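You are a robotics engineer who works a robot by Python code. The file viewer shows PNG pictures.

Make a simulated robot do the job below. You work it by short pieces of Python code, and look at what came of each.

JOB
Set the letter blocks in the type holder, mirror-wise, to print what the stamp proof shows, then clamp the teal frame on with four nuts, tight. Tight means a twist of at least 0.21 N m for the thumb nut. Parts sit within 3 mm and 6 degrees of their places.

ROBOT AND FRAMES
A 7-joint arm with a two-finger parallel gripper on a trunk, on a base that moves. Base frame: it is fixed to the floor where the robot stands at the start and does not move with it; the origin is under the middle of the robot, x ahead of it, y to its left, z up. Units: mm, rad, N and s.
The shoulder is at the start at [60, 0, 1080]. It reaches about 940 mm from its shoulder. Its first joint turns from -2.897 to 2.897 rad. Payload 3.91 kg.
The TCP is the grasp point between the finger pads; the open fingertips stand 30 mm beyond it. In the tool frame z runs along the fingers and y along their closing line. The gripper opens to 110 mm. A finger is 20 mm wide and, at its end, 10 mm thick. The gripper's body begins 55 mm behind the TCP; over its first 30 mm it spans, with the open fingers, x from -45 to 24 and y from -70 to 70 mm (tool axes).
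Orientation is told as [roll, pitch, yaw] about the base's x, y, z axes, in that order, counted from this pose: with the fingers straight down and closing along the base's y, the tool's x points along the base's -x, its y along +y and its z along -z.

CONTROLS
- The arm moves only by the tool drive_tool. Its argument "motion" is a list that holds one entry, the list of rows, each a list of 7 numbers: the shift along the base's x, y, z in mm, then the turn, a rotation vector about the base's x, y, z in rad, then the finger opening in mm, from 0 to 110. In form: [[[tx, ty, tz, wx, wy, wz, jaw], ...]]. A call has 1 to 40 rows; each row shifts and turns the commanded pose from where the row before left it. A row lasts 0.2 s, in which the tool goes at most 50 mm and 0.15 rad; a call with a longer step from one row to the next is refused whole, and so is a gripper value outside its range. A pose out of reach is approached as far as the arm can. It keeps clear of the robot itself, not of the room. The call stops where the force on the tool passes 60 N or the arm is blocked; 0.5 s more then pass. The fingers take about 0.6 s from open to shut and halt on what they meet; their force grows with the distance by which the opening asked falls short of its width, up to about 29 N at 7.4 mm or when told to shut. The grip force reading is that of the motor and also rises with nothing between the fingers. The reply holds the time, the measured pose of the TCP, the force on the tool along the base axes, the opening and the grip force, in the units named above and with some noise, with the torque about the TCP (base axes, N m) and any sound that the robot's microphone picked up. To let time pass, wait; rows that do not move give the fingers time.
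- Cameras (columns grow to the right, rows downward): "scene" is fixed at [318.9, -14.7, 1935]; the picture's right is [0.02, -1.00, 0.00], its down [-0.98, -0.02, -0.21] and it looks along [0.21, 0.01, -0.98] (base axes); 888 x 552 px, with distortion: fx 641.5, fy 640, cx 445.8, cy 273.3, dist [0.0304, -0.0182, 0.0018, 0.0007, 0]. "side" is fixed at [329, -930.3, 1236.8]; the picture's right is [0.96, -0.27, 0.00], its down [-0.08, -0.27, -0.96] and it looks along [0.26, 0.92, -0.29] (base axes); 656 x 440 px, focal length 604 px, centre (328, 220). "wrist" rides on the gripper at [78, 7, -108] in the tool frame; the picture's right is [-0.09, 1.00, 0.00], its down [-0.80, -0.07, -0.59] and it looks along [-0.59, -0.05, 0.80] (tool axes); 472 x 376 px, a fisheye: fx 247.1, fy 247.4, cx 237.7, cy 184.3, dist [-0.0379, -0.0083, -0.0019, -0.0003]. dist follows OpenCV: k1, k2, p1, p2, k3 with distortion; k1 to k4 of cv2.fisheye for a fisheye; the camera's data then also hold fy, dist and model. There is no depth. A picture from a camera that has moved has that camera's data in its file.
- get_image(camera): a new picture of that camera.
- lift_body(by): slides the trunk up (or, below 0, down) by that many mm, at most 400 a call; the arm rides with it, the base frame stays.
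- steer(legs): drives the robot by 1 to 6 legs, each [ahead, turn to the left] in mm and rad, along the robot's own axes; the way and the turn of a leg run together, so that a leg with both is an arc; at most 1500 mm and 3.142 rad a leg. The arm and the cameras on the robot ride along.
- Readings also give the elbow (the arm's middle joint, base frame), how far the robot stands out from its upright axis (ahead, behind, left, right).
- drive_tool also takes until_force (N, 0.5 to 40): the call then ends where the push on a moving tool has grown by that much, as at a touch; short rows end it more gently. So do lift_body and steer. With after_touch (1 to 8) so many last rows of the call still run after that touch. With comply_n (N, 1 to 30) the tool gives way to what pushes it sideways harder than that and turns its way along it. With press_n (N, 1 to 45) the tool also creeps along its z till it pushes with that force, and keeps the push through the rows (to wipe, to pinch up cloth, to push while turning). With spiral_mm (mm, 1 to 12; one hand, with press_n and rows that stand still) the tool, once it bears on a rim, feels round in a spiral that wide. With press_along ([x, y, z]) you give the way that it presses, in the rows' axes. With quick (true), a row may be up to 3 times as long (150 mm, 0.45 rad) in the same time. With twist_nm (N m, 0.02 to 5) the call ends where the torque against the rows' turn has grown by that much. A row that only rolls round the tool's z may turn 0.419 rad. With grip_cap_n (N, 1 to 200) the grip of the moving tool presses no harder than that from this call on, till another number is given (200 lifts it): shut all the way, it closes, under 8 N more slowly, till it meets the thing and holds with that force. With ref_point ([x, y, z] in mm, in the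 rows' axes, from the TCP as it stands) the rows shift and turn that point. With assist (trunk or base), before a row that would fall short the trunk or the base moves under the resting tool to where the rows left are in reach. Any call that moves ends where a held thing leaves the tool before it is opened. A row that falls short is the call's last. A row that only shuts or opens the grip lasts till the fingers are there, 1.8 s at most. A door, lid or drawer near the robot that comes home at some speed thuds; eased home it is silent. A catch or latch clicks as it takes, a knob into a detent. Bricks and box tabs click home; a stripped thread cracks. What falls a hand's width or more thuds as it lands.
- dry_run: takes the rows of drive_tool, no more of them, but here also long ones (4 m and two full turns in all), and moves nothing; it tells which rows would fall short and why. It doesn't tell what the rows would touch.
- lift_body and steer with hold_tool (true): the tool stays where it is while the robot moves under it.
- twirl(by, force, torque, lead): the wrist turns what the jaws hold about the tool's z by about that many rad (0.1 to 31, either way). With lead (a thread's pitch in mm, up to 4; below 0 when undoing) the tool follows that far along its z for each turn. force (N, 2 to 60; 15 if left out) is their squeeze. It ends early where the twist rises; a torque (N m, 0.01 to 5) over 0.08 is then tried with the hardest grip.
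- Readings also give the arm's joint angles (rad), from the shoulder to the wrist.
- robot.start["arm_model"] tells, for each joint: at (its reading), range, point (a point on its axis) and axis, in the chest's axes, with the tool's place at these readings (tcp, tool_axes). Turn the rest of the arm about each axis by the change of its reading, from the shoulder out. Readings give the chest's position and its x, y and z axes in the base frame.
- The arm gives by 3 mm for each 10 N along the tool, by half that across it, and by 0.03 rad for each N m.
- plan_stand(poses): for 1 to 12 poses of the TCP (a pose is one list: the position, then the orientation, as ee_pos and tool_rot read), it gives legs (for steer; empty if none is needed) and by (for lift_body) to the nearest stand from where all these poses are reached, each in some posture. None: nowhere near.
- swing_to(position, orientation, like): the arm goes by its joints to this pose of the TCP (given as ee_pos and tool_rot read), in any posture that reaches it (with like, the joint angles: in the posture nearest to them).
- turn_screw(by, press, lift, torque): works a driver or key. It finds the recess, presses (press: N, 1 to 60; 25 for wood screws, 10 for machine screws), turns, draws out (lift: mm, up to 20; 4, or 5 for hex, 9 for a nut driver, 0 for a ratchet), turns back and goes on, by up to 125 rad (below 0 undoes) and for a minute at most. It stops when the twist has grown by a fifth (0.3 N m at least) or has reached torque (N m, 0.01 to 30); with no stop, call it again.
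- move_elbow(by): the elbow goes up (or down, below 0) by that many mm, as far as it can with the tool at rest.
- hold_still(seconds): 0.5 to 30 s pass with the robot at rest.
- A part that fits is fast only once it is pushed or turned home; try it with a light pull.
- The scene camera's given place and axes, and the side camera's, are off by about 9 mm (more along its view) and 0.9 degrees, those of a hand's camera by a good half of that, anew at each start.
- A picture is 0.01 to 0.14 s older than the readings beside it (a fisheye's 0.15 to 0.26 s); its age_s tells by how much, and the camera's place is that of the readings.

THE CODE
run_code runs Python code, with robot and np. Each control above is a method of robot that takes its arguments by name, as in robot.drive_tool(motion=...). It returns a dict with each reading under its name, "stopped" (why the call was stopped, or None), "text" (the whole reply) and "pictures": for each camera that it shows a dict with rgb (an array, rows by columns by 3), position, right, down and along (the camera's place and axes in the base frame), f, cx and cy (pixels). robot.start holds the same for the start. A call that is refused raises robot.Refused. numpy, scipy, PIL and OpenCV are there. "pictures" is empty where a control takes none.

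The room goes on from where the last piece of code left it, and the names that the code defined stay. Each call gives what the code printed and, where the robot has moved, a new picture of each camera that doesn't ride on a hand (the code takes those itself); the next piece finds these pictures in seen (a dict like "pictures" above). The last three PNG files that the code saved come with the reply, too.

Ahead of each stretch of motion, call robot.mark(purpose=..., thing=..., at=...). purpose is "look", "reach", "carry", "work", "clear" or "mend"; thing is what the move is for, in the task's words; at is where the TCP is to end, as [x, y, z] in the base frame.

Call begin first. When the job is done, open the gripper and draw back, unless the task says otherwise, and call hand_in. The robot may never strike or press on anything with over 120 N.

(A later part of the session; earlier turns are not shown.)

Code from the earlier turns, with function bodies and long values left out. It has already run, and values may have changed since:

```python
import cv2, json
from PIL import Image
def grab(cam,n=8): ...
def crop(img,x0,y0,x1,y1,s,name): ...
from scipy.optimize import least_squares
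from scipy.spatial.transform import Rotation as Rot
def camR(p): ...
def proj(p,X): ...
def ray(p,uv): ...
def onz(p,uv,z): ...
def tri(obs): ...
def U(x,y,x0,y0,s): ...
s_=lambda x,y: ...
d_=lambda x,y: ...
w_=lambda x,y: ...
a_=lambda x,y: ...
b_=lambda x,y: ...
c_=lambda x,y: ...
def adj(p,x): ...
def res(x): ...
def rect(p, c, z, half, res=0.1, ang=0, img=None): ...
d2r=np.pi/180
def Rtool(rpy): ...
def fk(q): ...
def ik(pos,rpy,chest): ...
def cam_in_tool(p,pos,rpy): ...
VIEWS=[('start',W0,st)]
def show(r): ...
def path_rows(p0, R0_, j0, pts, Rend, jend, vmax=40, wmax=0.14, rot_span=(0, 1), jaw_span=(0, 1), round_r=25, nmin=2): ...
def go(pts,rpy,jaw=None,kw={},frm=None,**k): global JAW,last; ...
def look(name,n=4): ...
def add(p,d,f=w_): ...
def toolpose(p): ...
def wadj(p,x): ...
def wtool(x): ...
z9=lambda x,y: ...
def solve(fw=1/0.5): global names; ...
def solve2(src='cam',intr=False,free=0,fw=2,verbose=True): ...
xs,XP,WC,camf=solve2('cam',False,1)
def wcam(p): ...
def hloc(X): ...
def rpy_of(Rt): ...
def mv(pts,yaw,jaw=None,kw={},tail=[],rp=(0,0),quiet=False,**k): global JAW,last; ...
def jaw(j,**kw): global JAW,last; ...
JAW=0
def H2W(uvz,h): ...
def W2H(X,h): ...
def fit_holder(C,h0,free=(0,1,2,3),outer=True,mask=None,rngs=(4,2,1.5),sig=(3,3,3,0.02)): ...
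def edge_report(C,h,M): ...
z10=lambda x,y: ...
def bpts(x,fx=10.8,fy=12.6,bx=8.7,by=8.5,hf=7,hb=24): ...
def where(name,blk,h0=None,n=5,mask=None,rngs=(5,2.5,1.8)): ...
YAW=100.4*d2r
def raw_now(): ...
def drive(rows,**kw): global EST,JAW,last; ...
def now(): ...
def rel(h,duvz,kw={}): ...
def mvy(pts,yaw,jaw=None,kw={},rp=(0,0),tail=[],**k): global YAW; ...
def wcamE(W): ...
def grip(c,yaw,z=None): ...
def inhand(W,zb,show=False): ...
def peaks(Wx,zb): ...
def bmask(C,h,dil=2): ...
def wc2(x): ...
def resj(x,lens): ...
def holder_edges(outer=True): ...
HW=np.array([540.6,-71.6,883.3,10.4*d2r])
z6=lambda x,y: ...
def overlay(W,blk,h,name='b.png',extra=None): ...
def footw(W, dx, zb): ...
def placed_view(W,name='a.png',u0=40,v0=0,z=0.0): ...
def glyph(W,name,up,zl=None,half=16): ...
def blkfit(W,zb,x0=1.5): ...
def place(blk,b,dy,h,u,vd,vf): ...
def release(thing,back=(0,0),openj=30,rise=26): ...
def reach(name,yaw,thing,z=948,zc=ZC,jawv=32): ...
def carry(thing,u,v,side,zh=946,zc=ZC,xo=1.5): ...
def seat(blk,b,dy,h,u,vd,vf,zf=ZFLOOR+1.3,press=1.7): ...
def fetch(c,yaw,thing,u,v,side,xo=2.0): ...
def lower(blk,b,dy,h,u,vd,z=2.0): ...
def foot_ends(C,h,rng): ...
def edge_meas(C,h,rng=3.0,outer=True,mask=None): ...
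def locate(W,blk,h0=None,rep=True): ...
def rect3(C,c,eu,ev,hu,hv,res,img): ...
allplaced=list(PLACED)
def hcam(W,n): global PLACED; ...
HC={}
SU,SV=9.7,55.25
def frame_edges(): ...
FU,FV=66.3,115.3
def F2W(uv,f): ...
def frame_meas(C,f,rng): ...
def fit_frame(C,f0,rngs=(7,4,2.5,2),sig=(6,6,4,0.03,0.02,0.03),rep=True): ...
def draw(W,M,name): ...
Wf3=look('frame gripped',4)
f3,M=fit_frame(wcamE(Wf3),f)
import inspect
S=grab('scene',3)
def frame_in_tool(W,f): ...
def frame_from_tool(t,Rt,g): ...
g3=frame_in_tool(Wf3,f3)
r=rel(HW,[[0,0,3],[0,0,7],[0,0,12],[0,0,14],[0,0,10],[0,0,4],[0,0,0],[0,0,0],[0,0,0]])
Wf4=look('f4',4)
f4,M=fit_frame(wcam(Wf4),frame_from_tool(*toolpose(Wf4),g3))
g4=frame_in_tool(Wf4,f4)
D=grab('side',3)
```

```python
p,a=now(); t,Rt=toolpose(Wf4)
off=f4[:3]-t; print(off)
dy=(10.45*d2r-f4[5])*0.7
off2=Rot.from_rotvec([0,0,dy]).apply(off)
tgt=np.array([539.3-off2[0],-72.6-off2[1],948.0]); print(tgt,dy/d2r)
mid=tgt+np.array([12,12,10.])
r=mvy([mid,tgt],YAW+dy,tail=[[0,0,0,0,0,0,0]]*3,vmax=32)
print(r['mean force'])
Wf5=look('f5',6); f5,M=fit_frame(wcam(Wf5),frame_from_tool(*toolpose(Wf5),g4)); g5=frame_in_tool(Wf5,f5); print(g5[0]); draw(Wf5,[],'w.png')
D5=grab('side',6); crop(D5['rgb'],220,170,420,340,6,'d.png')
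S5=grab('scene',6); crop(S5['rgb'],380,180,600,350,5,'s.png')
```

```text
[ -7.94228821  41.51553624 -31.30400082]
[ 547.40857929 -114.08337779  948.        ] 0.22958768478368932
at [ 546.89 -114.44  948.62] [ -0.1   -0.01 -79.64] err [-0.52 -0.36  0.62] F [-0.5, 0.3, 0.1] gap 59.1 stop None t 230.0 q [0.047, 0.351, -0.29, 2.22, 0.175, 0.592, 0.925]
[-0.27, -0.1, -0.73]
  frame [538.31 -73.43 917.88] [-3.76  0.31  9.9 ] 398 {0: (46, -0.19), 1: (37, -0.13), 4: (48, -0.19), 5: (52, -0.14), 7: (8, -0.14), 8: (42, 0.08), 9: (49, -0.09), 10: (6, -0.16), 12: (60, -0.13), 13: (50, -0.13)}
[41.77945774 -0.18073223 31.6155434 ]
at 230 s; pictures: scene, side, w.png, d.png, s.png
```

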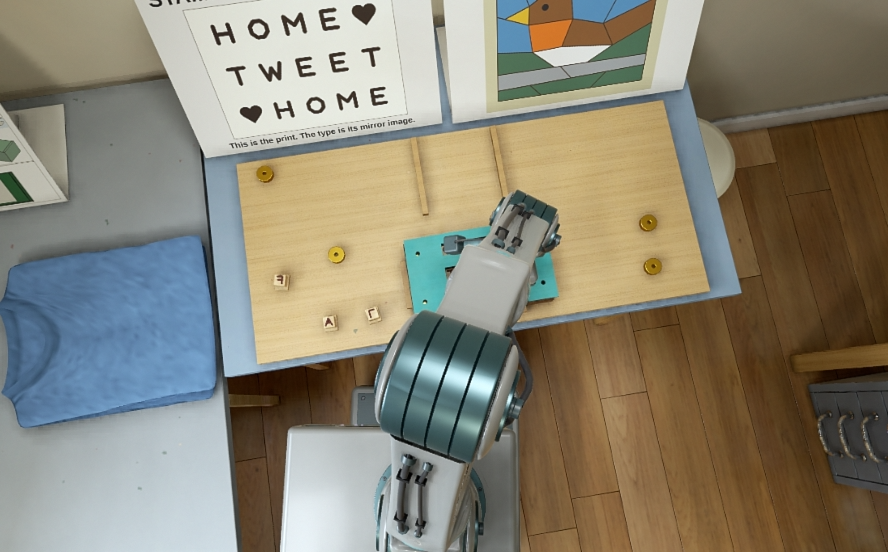

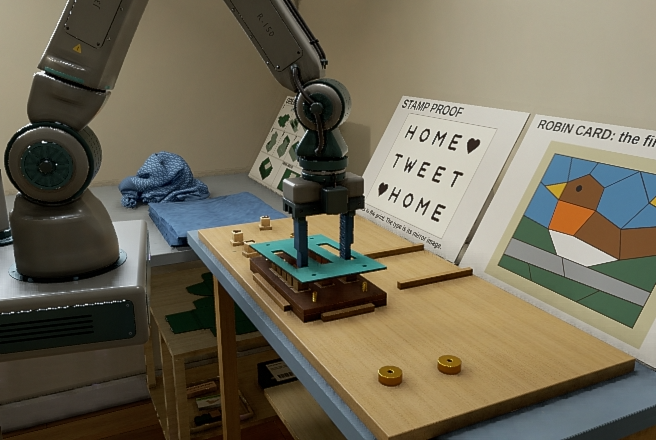

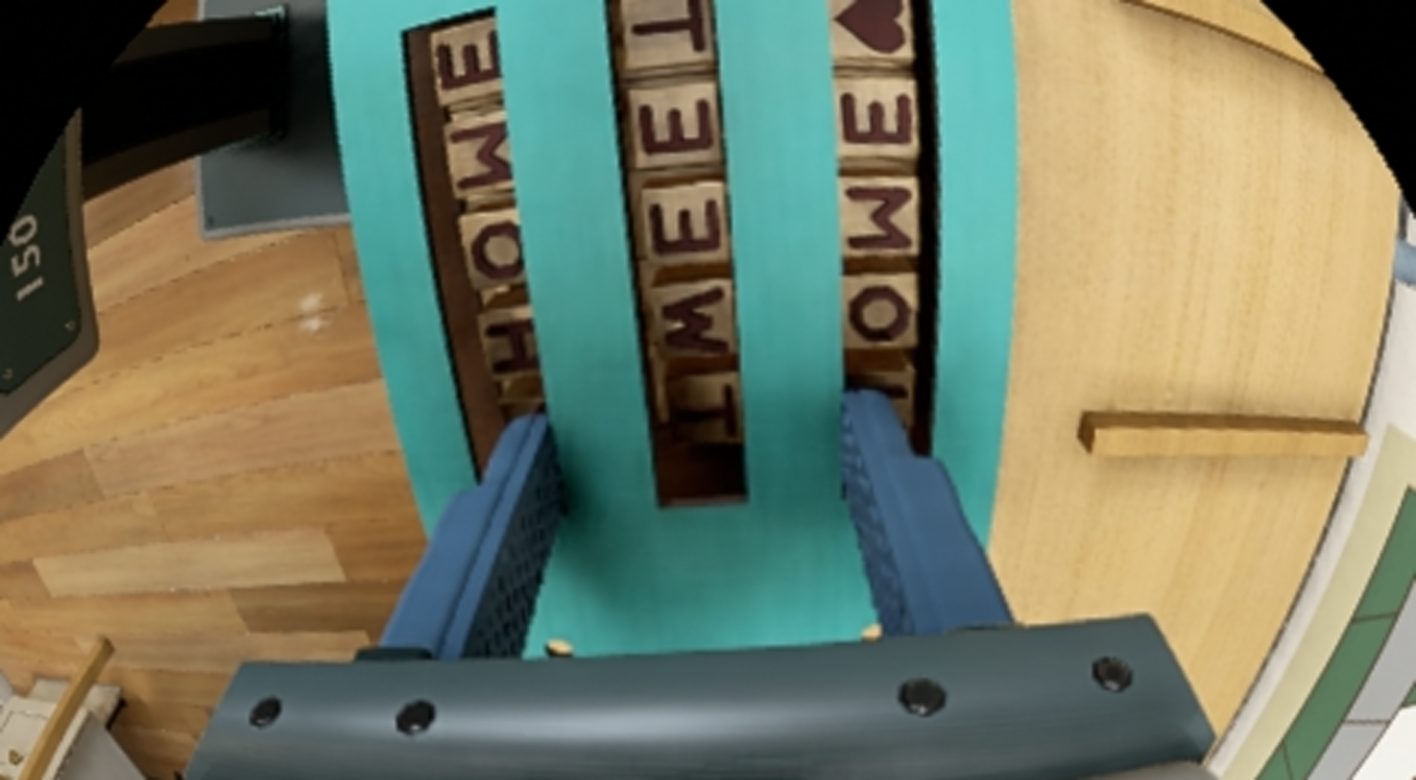

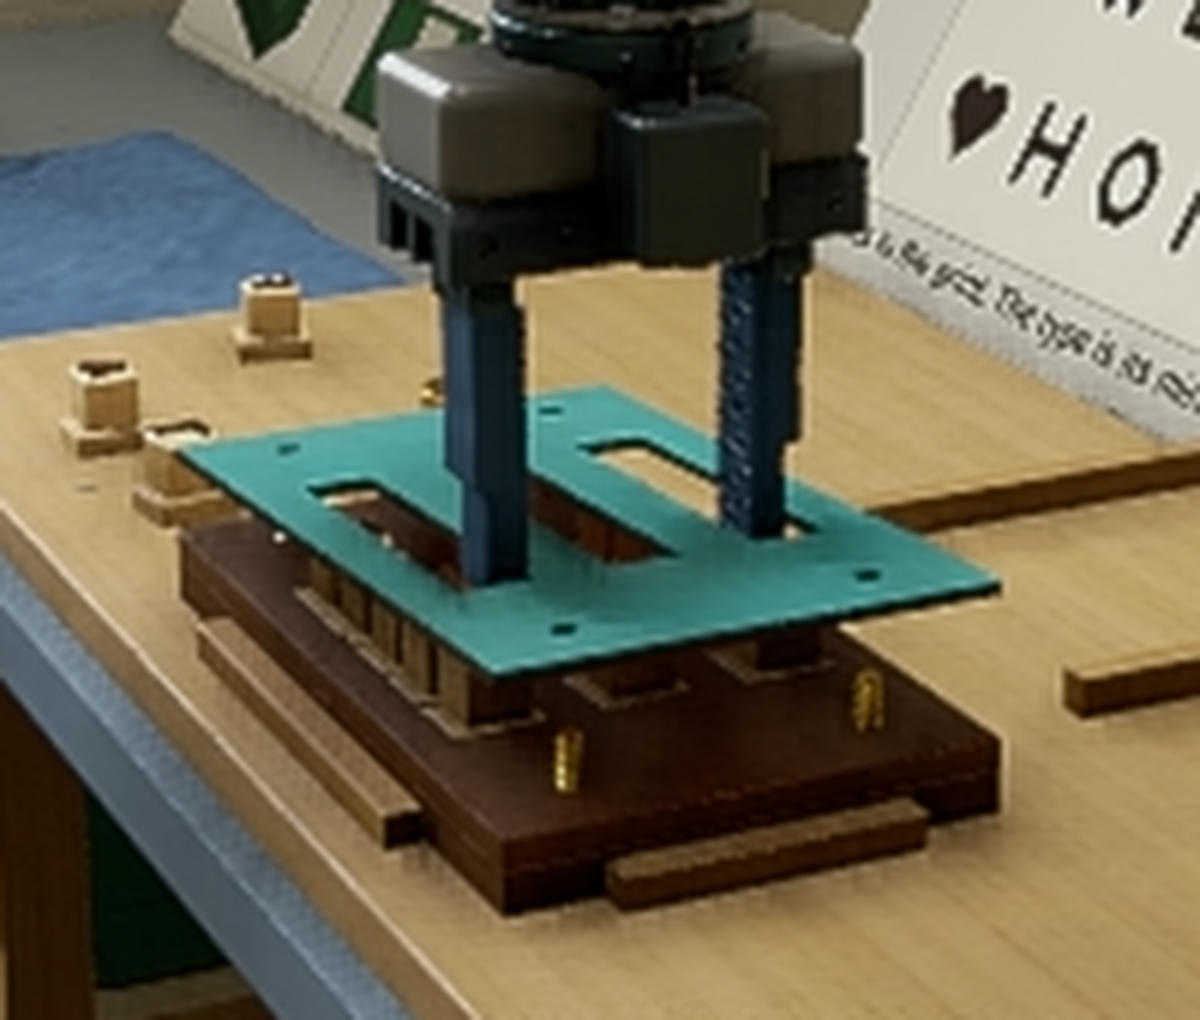

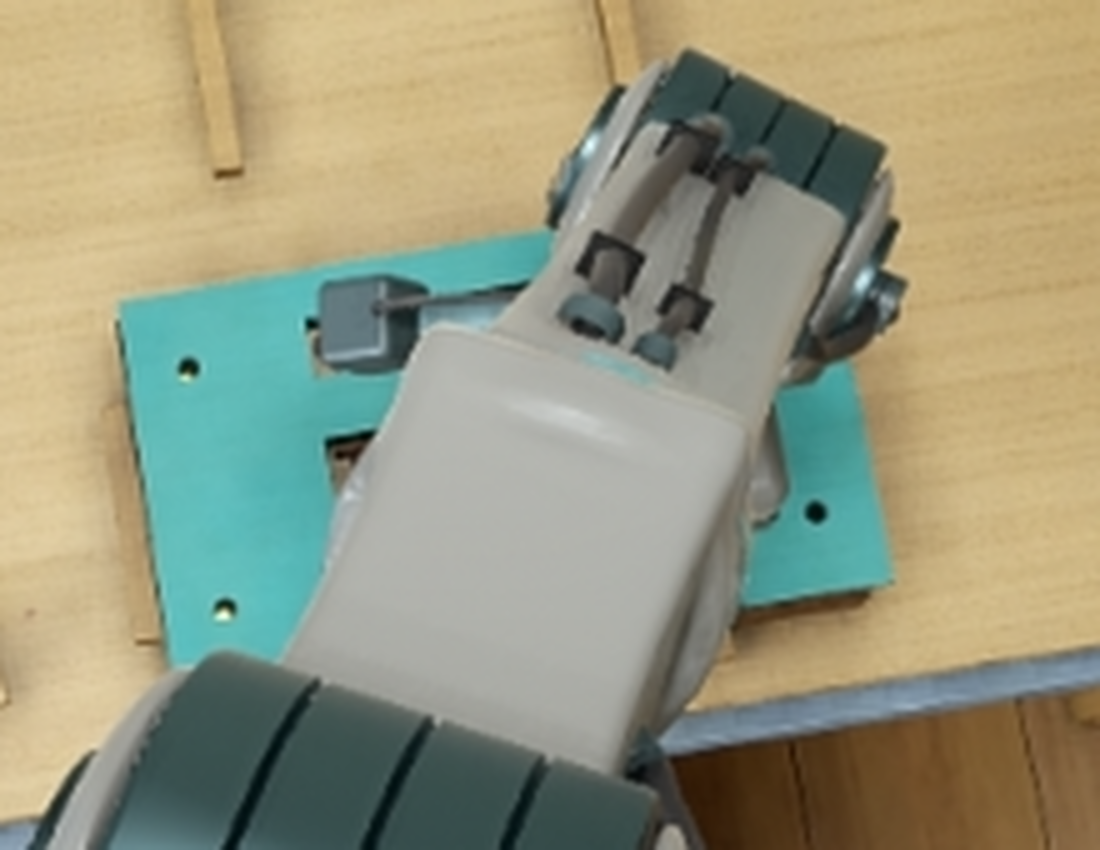

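```python
for k,v in HC.items():
    Q=v[0] if isinstance(v,tuple) else v
    print(k,Q['position'].round(1),Q['along'].round(2))
print(allplaced)
hA=np.array([539.2,-72.6,883.5,10.5*d2r])
def toH(C,h):
    Rz=Rot.from_rotvec([0,0,-h[3]]).as_matrix(); Q=dict(C); Q['position']=W2H(C['position'],h)[0]; Q['right'],Q['down'],Q['along']=camR(C)@Rz.T; return Q
Q5=toH(wcam(Wf5),hA); print(Q5['position'])
def gridimg(Q,z,name=None,res=0.1):
    im=rect(Q,(0,0),z,(55,62),res).copy()
    for u in(-40,0,40):
        for v in np.arange(-2,3)*22.2:
            x=(62-v)/res; y=(55-u)/res; s=9/res
            cv2.rectangle(im,(int(x-s),int(y-s)),(int(x+s),int(y+s)),(0,255,255),1)
    if name: Image.fromarray(im).save(name)
    return im
gridimg(Q5,16.5,'a.png')
Q=HC['h1']; Q=Q[0] if isinstance(Q,tuple) else Q
gridimg(Q,16.5,'b.png')
Q=HC['Hrt1']; Q=Q[0] if isinstance(Q,tuple) else Q
_=gridimg(Q,16.5,'c.png')
```

```text
O1 [ 29.5 -95.9 169.8] [ 0.05  0.61 -0.79]
H1 [  29.1 -120.1  168.7] [ 0.05  0.6  -0.8 ]
T2 [-11.6 -30.8 169.9] [ 0.05  0.6  -0.8 ]
E2 [ 11.   95.8 177.2] [-0.05 -0.61 -0.79]
E3 [-11.6 -76.2 176.3] [ 0.06  0.61 -0.79]
W [ 11.   49.8 178. ] [-0.06 -0.6  -0.79]
T1 [ 11.6  28.5 177.9] [-0.05 -0.6  -0.8 ]
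E4 [-30.  115.8 176.3] [-0.05 -0.6  -0.8 ]
M2 [-29.7  93.5 176.5] [-0.06 -0.6  -0.79]
O2 [-29.8  72.2 178.7] [-0.05 -0.6  -0.8 ]
H2 [-29.4  50.5 176.8] [-0.05 -0.6  -0.8 ]
Hrt1 [-29.2  29.8 177.5] [-0.05 -0.61 -0.79]
h1 [ 32.7 -32.3 164. ] [ 0.05  0.61 -0.79]
hW [ -60.6 -202.   170.7] [ 0.6  -0.09 -0.8 ]
hE2 [ 140.2 -176.9  172.5] [ 0.19  0.57 -0.8 ]
hM1 [135.1 -91.3 174.3] [-0.22  0.57 -0.79]
[(40, 44.7), (40, 23.2), (40, 0.9), (40, -21.3), (40, -44.8), (0, 44.8), (0, 23.0), (0, 1.0), (0, -21.2), (0, -44.0), (-40, 45.1), (-40, 22.6), (-40, 1.1), (-40, -22.2), (-40, -45.2)]
[  9.10662521  32.89420876 172.37379046]
at 230 s; pictures: a.png, b.png, c.png
```

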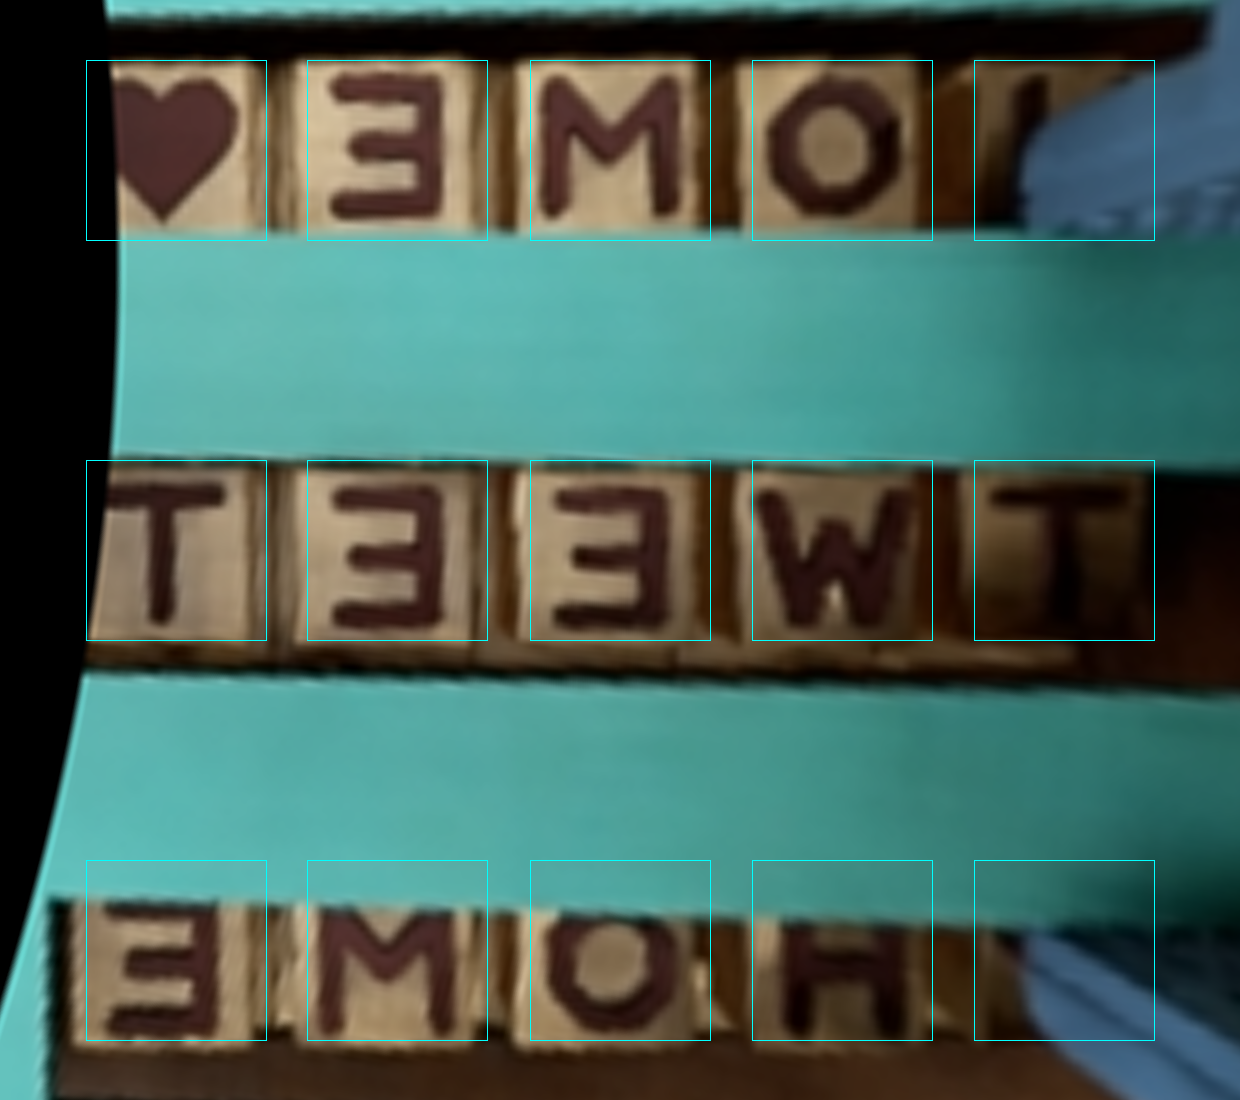

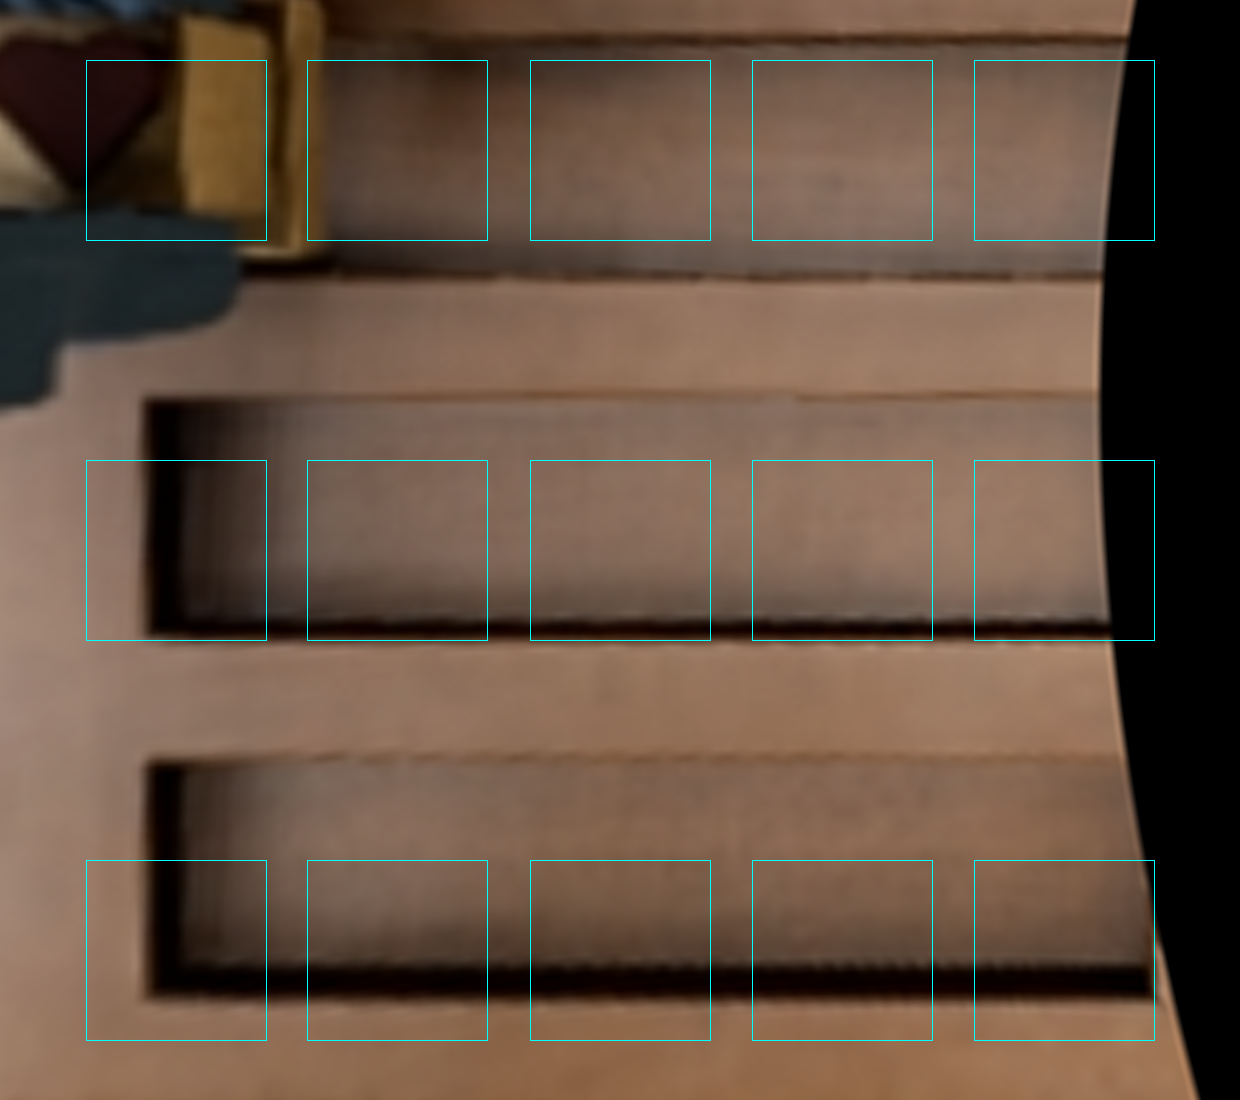

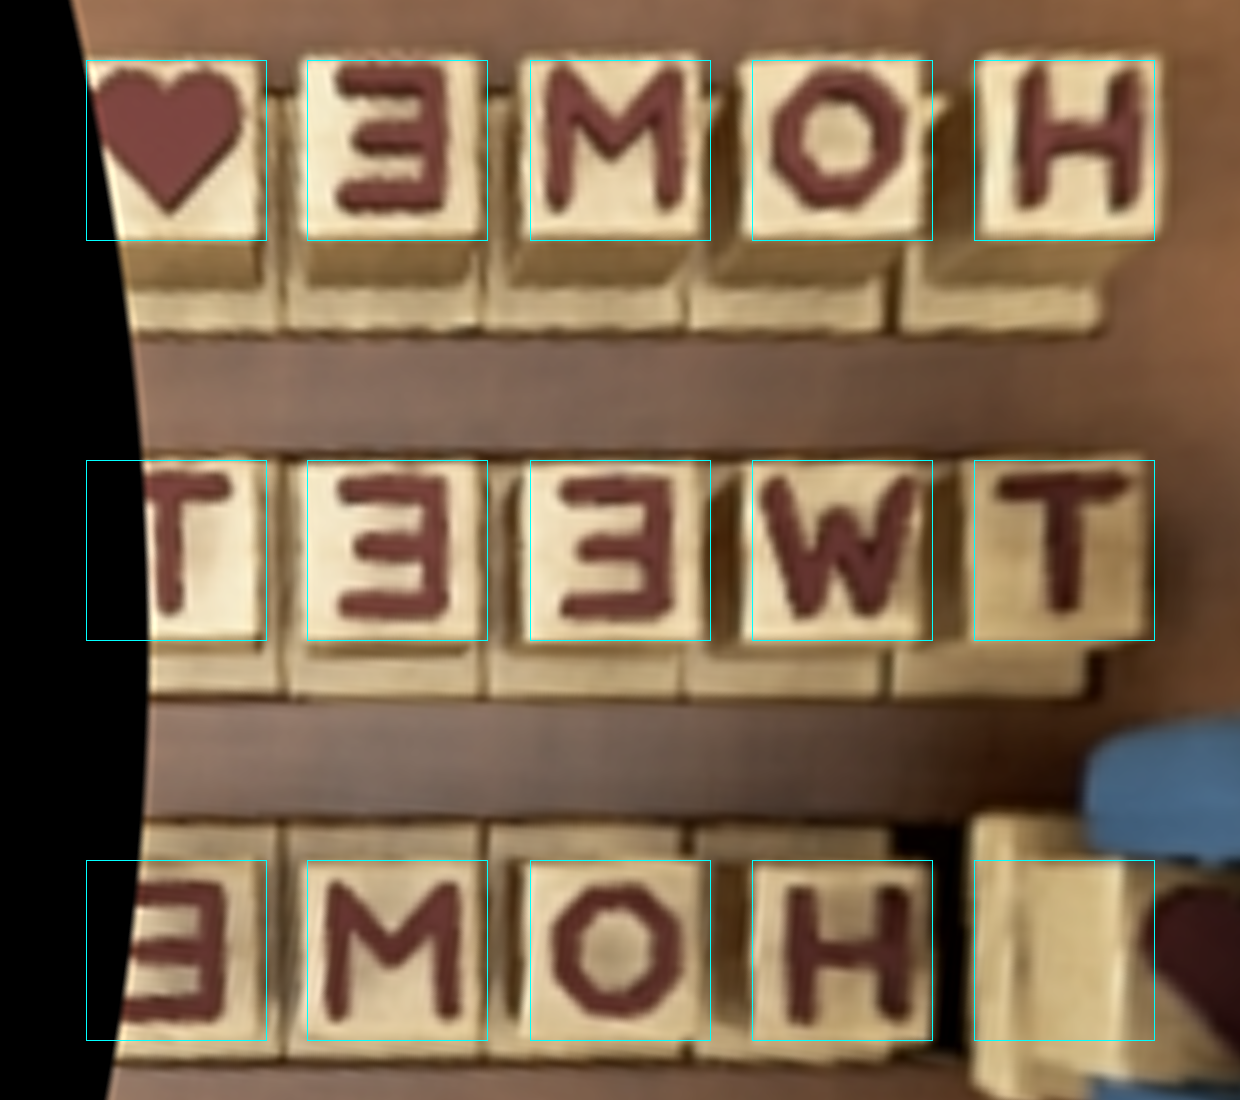

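```python
QR=HC['Hrt1']; QR=QR[0] if isinstance(QR,tuple) else QR
def lettermap(Q,c,z=18.0,half=9.5,res=0.1):
    img=Q['f32'] if Q.get('f32') is not None else Q['rgb'].astype(np.float32)
    im=rect(Q,c,z,half,res,img=img); R_,G_,B_=im[...,0],im[...,1],im[...,2]
    valid=(R_>G_*1.02)&(im.sum(2)>25)
    valid=cv2.erode(valid.astype(np.uint8),np.ones((13,13),np.uint8))>0
    return np.log(G_.clip(3)+6),valid
def reg_letters(C,h0,cells,rep=True,free=(0,1,2,3)):
    h=np.array(h0,float)
    for it in range(3):
        Q=toH(C,h); obs=[]
        for c in cells:
            A,va=lettermap(QR,c); B,vb=lettermap(Q,c)
            A=A-cv2.GaussianBlur(A,(0,0),18); vbf=vb.astype(np.float32); B=B-cv2.GaussianBlur(B*vbf,(0,0),18)/(cv2.GaussianBlur(vbf,(0,0),18)+1e-6)
            m=15; A0=A[m:-m,m:-m]; v0=va[m:-m,m:-m]; sc=np.zeros((2*m+1,2*m+1))
            if (v0&vb[m:-m,m:-m]).mean()<0.45: continue
            for i in range(2*m+1):
                for j in range(2*m+1):
                    w=v0&vb[i:i+A0.shape[0],j:j+A0.shape[1]]; a=A0[w]; b=B[i:i+A0.shape[0],j:j+A0.shape[1]][w]
                    a=a-a.mean(); b=b-b.mean(); sc[i,j]=a@b/np.sqrt((a@a)*(b@b))
            i,j=np.unravel_index(sc.argmax(),sc.shape)
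            if not(0<i<2*m and 0<j<2*m) or sc.max()<0.75: continue
            di=0.5*(sc[i-1,j]-sc[i+1,j])/(sc[i-1,j]-2*sc[i,j]+sc[i+1,j]); dj=0.5*(sc[i,j-1]-sc[i,j+1])/(sc[i,j-1]-2*sc[i,j]+sc[i,j+1])
            d=-np.array([i+di-m,j+dj-m])*0.1
            obs.append((c,proj(Q,np.array([[c[0]+d[0],c[1]+d[1],18.]]))[0],d,sc.max()))
        P=np.array([[o[0][0],o[0][1],18.] for o in obs]); q=np.array([o[1] for o in obs]); fr=list(free)
        def f(x):
            hh=h.copy(); hh[fr]=x; return np.r_[(proj(C,H2W(P,hh))-q).ravel()/0.15,(hh[2]-h0[2])/1.0]
        s=least_squares(f,h[fr],loss='soft_l1',x_scale=np.array([1,1,1,.01])[fr]); h[fr]=s.x
    if rep: print('holder',h[:3].round(2),round(h[3]/d2r,2),[(o[0],o[2].round(2).tolist()) for o in obs])
    return h
cells=[(40,45),(40,23),(40,1),(40,-21),(0,45),(0,23),(0,1),(0,-21),(0,-44),(-40,23),(-40,1),(-40,-22)]
C5=wcam(Wf5); h5=reg_letters(C5,hA,cells)
def relf(f,h):
    print(' frame centre in holder',W2H(f[:3],h)[0].round(2),'yaw',round((f[5]-h[3])/d2r,2),'tilt',(f[3:5]/d2r).round(2))
    for nm,p_ in dict(FL=(40,95.3,-1.5),NL=(-40,95.3,-1.5),FR=(40,-95.3,-1.5),NR=(-40,-95.3,-1.5),wL=(0,55.25,-1.5),wR=(0,-55.25,-1.5)).items(): print('  ',nm,W2H(F2W([p_],f),h)[0].round(2))
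relf(f5,h5)
# frame fit with window edges
print(SU,SV,FU,FV)
im=rect3(C5,f5[:3],*[Rot.from_euler('xyz',f5[3:]).as_matrix()[:,i] for i in(0,1)],70,65,0.1,C5['rgb']).copy()
for u in(-40,0,40): cv2.rectangle(im,(int((65-SV)*10),int((70-u-SU)*10)),(int((65+SV)*10),int((70-u+SU)*10)),(255,0,0),1)
Image.fromarray(im).save('a.png')
```

```text
holder [538.56 -72.04 884.4 ] 10.45 [((40, 45), [0.02, 0.03]), ((40, 23), [0.02, -0.08]), ((40, 1), [-0.04, 0.02]), ((40, -21), [0.02, 0.04]), ((0, 23), [0.03, -0.02]), ((0, 1), [0.03, -0.01]), ((0, -21), [-0.04, 0.03]), ((-40, 23), [-0.07, -0.02]), ((-40, 1), [-0.02, -0.0]), ((-40, -22), [0.02, 0.01])]
 frame centre in holder [-0.5  -1.32 33.48] yaw -0.55 tilt [-3.76  0.31]
   FL [40.38 93.28 25.52]
   NL [-39.62  94.06  25.95]
   FR [ 38.6  -96.9   38.01]
   NR [-41.39 -96.12  38.44]
   wL [ 0.01 53.71 28.36]
   wR [ -1.02 -56.55  35.6 ]
9.7 55.25 66.3 115.3
at 230 s; pictures: a.png
```

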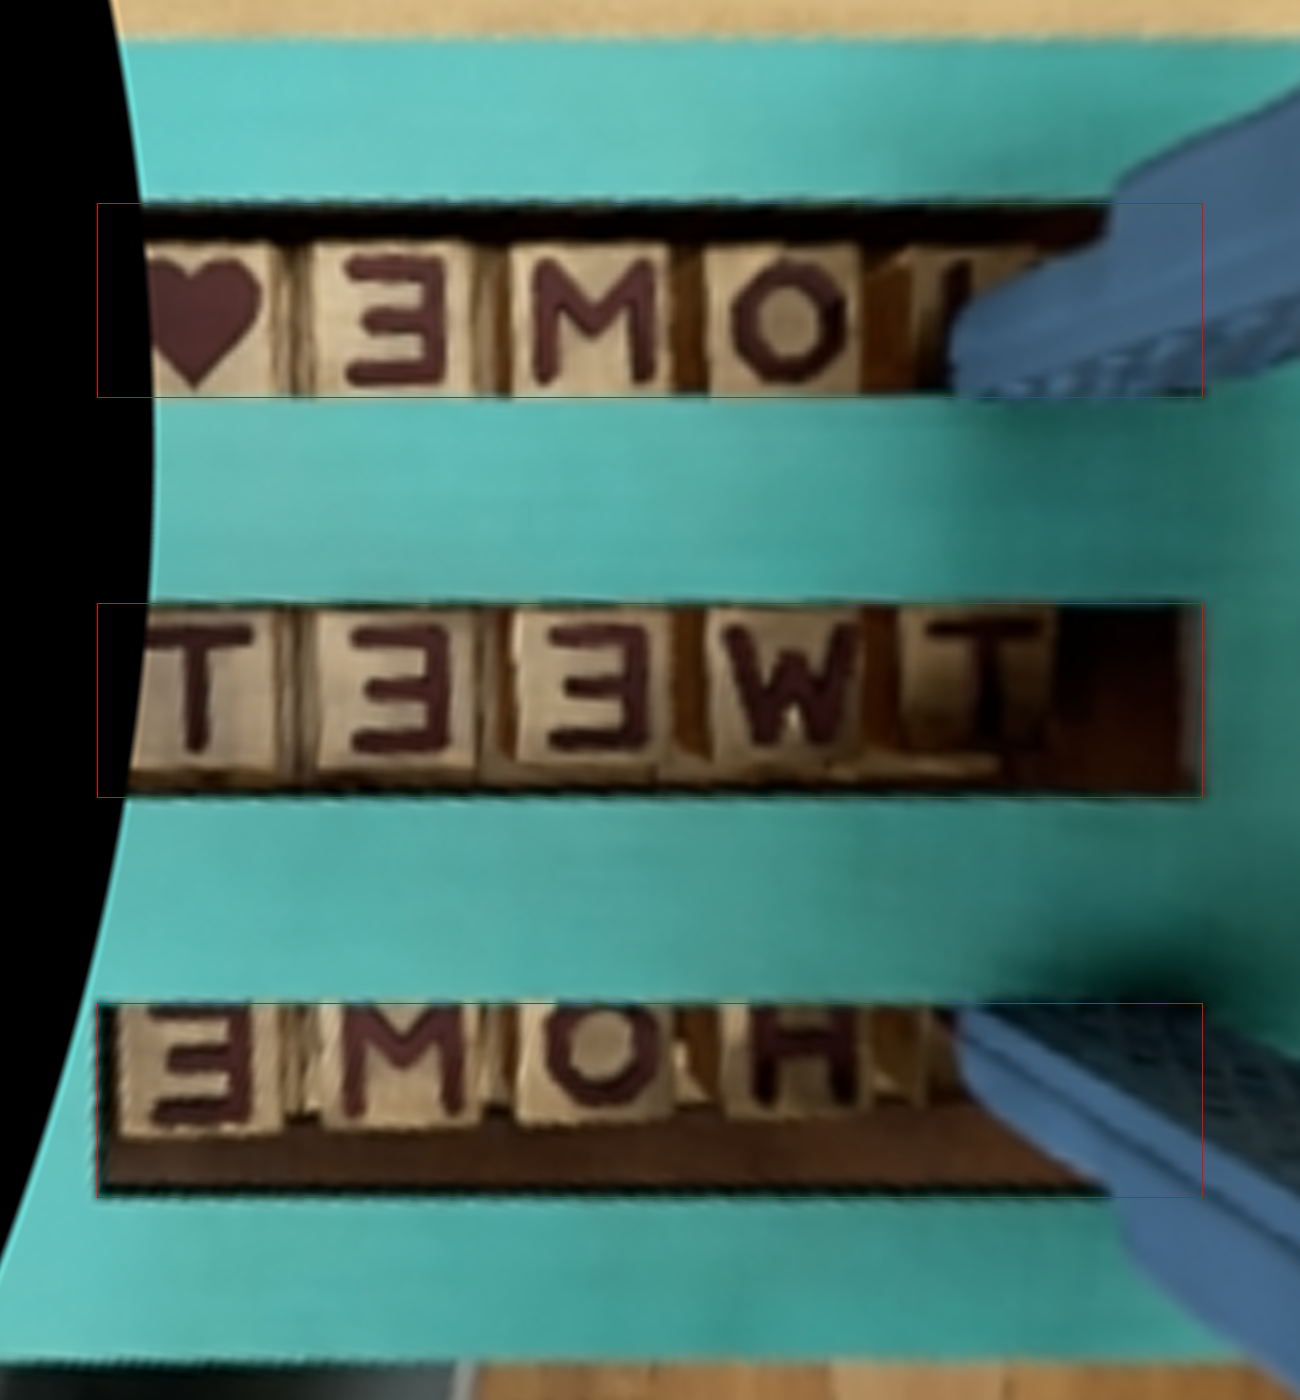

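```python
r=rel(HW,[[0.6,0.7,-3,0.36*d2r],[0.3,0.35,-3,0.19*d2r],[0,0,-1],[0,0,0],[0,0,0],[0,0,0]])
def check(name,g,h):
    W=look(name,8); C=wcam(W); f,M=fit_frame(C,frame_from_tool(*toolpose(W),g)); g2=frame_in_tool(W,f); print(' in tool',g2[0].round(2))
    h2=reg_letters(C,h,cells); relf(f,h2); print(' tcp in holder',W2H(toolpose(W)[0],h2)[0].round(2)); return W,f,g2,h2
Wf6,f6,g6,h6=check('f6',g5,h5); draw(Wf6,[],'w.png')
D6=grab('side',6); crop(D6['rgb'],220,170,420,340,6,'d.png')
S6=grab('scene',6); crop(S6['rgb'],380,180,600,350,5,'s.png')
```

```text
tcp(uvz) [ -0.39 -42.26  58.25] [ -0.09  -0.12 -79.01] Fuvz [ 0.3 -0.2 -0.8] gap 59.1 stop  t 231.3
  frame [540.96 -71.98 909.29] [-3.96  0.17 10.56] 410 {0: (46, -0.22), 1: (38, -0.03), 4: (48, -0.08), 5: (52, -0.21), 7: (8, -0.13), 8: (43, -0.19), 9: (48, -0.05), 10: (6, -0.11), 12: (60, -0.11), 13: (61, -0.08)}
 in tool [41.78 -0.23 31.6 ]
holder [540.08 -72.64 882.96] 10.6 [((40, 45), [-0.04, 0.17]), ((40, 23), [0.07, -0.07]), ((40, 1), [-0.03, 0.02]), ((40, -21), [-0.05, -0.09]), ((0, 23), [-0.02, -0.02]), ((0, 1), [0.02, -0.02]), ((0, -21), [-0.17, 0.13]), ((0, -44), [0.06, -0.16]), ((-40, 23), [0.01, 0.02]), ((-40, 1), [0.03, 0.02]), ((-40, -22), [0.15, 0.01])]
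 frame centre in holder [ 0.99  0.48 26.33] yaw -0.04 tilt [-3.96  0.17]
   FL [41.03 95.42 18.13]
   NL [-38.97  95.48  18.37]
   FR [ 40.94 -94.72  31.28]
   NR [-39.06 -94.67  31.52]
   wL [ 1.01 55.5  21.02]
   wR [  0.95 -54.74  28.64]
 tcp in holder [  1.55 -41.23  58.01]
at 231 s; pictures: scene, side, w.png, d.png, s.png
```

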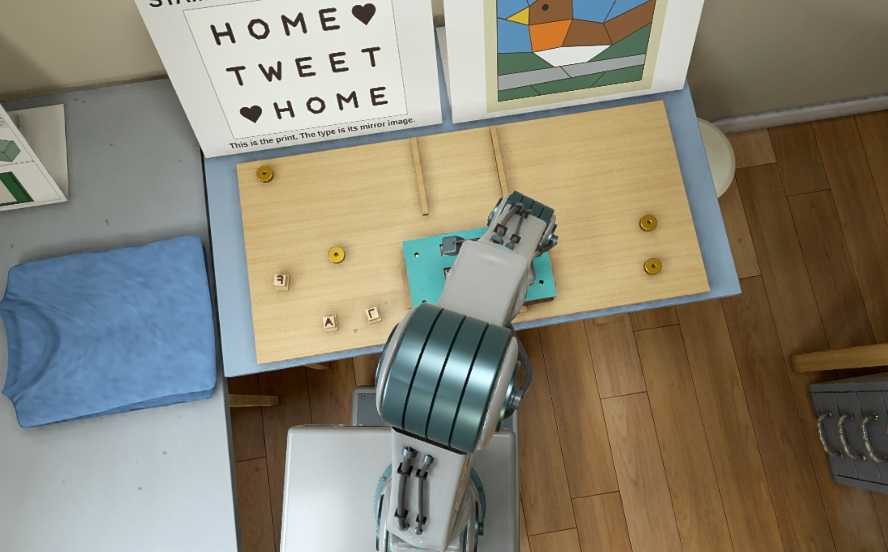

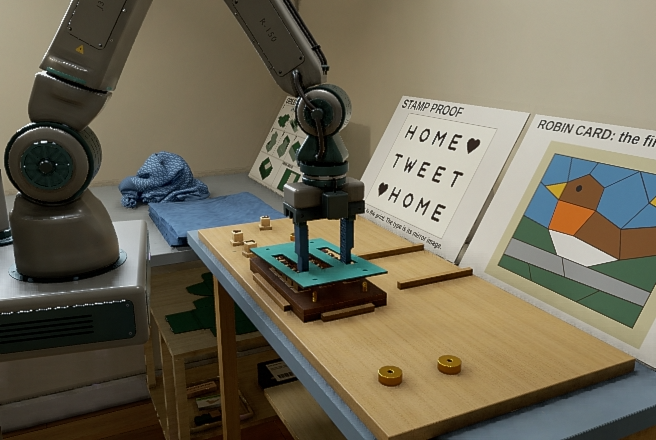

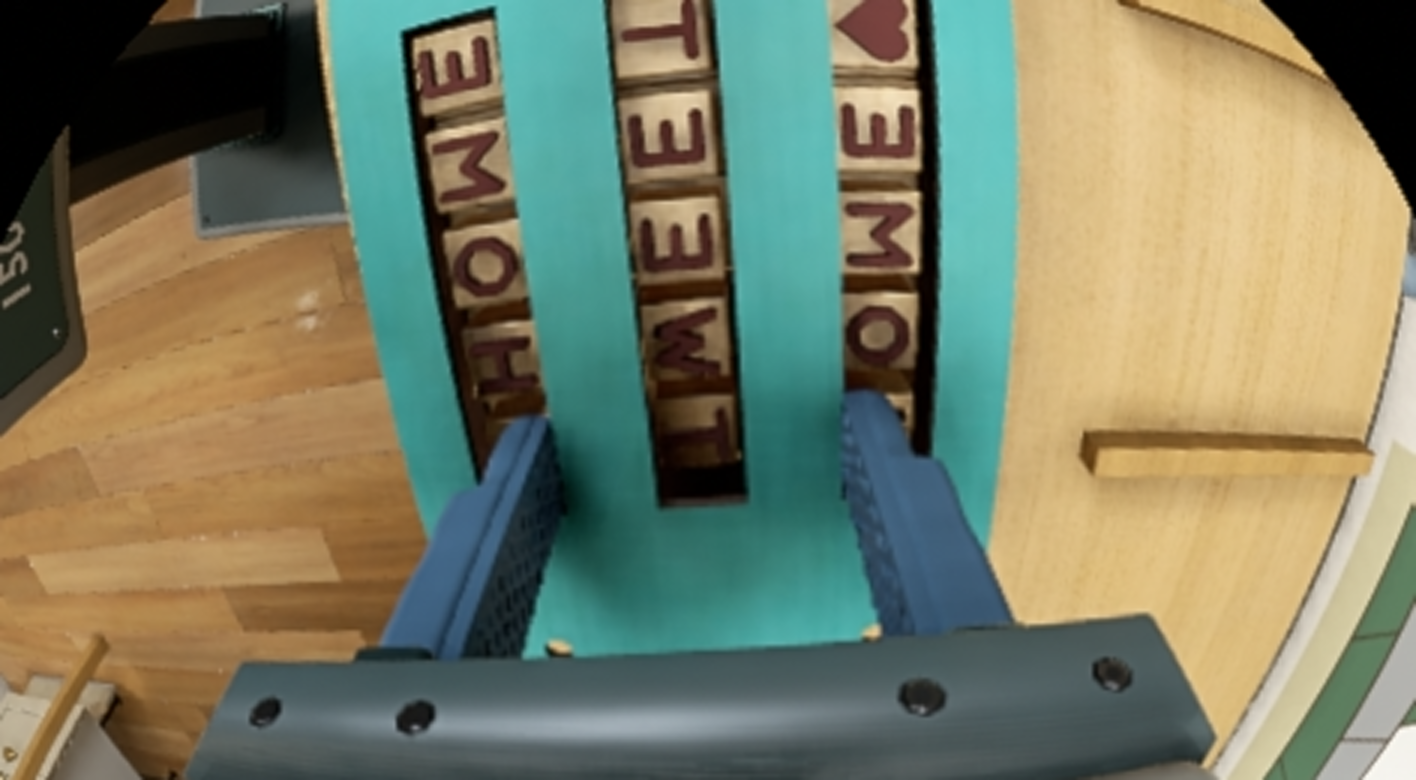

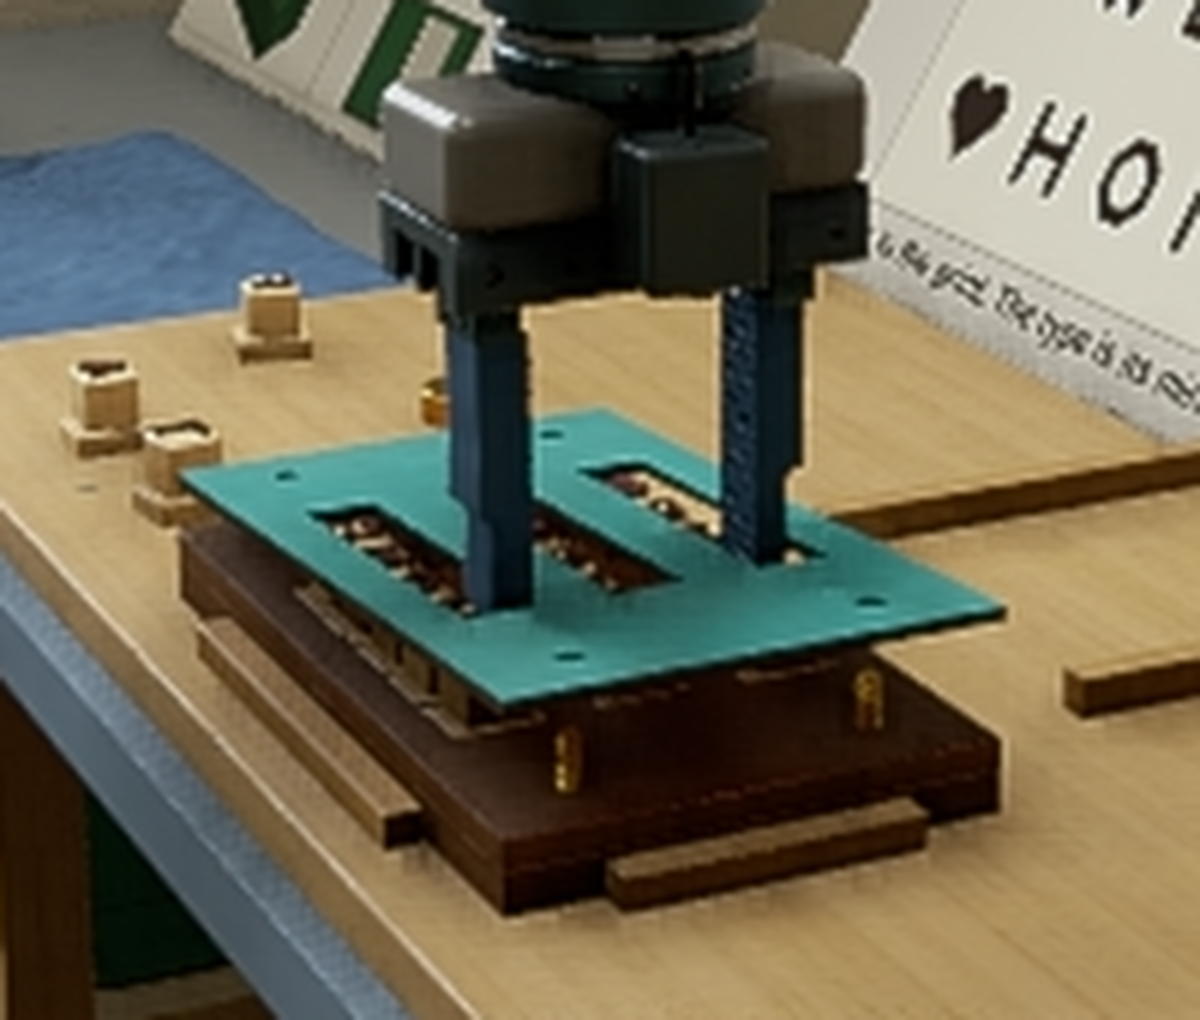

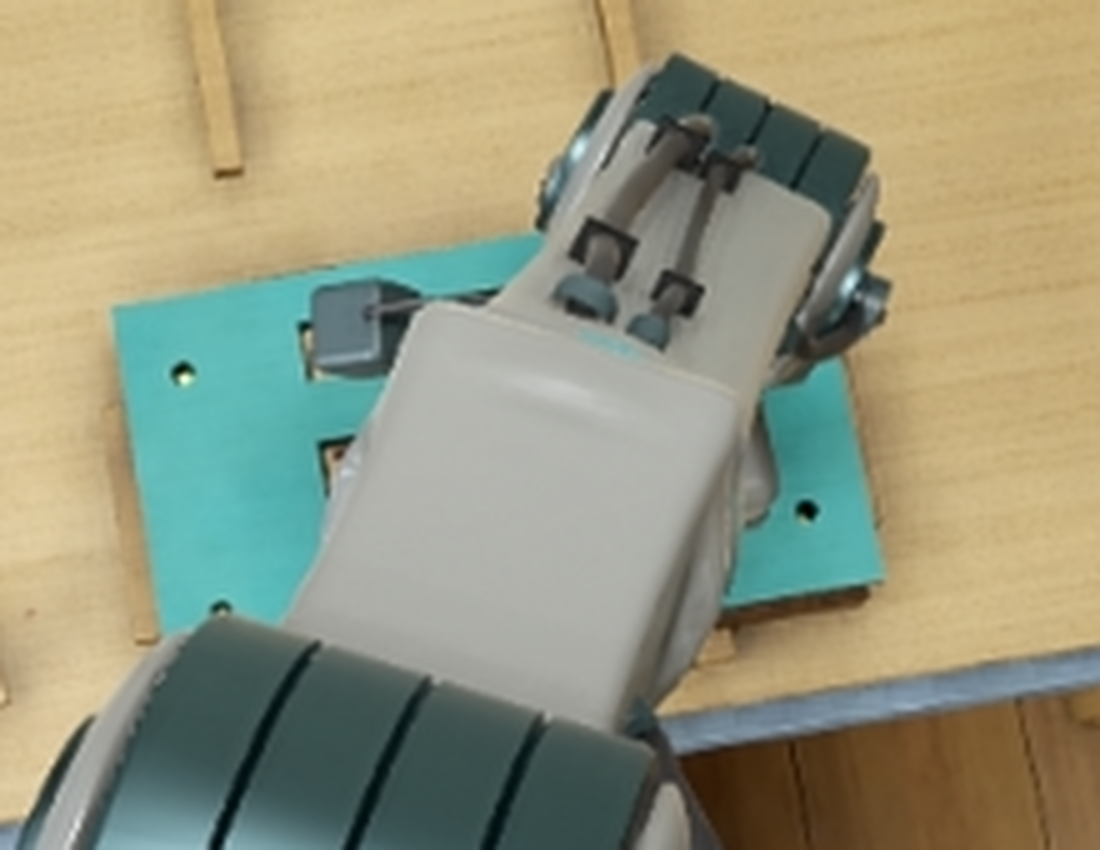

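```python
r=rel(HW,[[-0.5,-0.4,-1],[-0.3,-0.2,-1],[0,0,0],[0,0,0],[0,0,0]])
Wf7,f7,g7,h7=check('f7',g6,h6); draw(Wf7,[],'w.png')
```

```text
tcp(uvz) [ -1.1  -42.88  56.38] [ -0.07  -0.16 -79.04] Fuvz [-0.1 -0.3 -0.5] gap 59.1 stop  t 232.4
  frame [538.75 -74.33 908.7 ] [-4.09  0.21 10.51] 406 {0: (46, -0.21), 1: (38, -0.31), 4: (48, -0.17), 5: (52, -0.14), 7: (8, -0.19), 8: (39, -0.11), 9: (48, -0.02), 10: (6, -0.17), 12: (60, -0.09), 13: (61, -0.1)}
 in tool [41.83 -0.23 31.63]
holder [538.62 -73.83 884.39] 10.46 [((40, 45), [-0.03, 0.06]), ((40, 23), [0.02, -0.04]), ((40, 1), [0.0, 0.05]), ((40, -21), [0.03, -0.08]), ((0, 23), [-0.03, -0.03]), ((0, 1), [-0.01, -0.01]), ((0, -21), [-0.06, 0.08]), ((0, -44), [0.03, -0.12]), ((-40, 23), [0.03, -0.03]), ((-40, 1), [0.02, 0.1])]
 frame centre in holder [ 0.04 -0.52 24.32] yaw 0.05 tilt [-4.09  0.21]
   FL [39.93 94.47 15.88]
   NL [-40.07  94.4   16.16]
   FR [ 40.13 -95.65  29.48]
   NR [-39.87 -95.71  29.77]
   wL [-0.03 54.49 18.88]
   wR [  0.09 -55.73  26.77]
 tcp in holder [  0.62 -42.23  56.1 ]
at 232 s; pictures: scene, side, w.png
```

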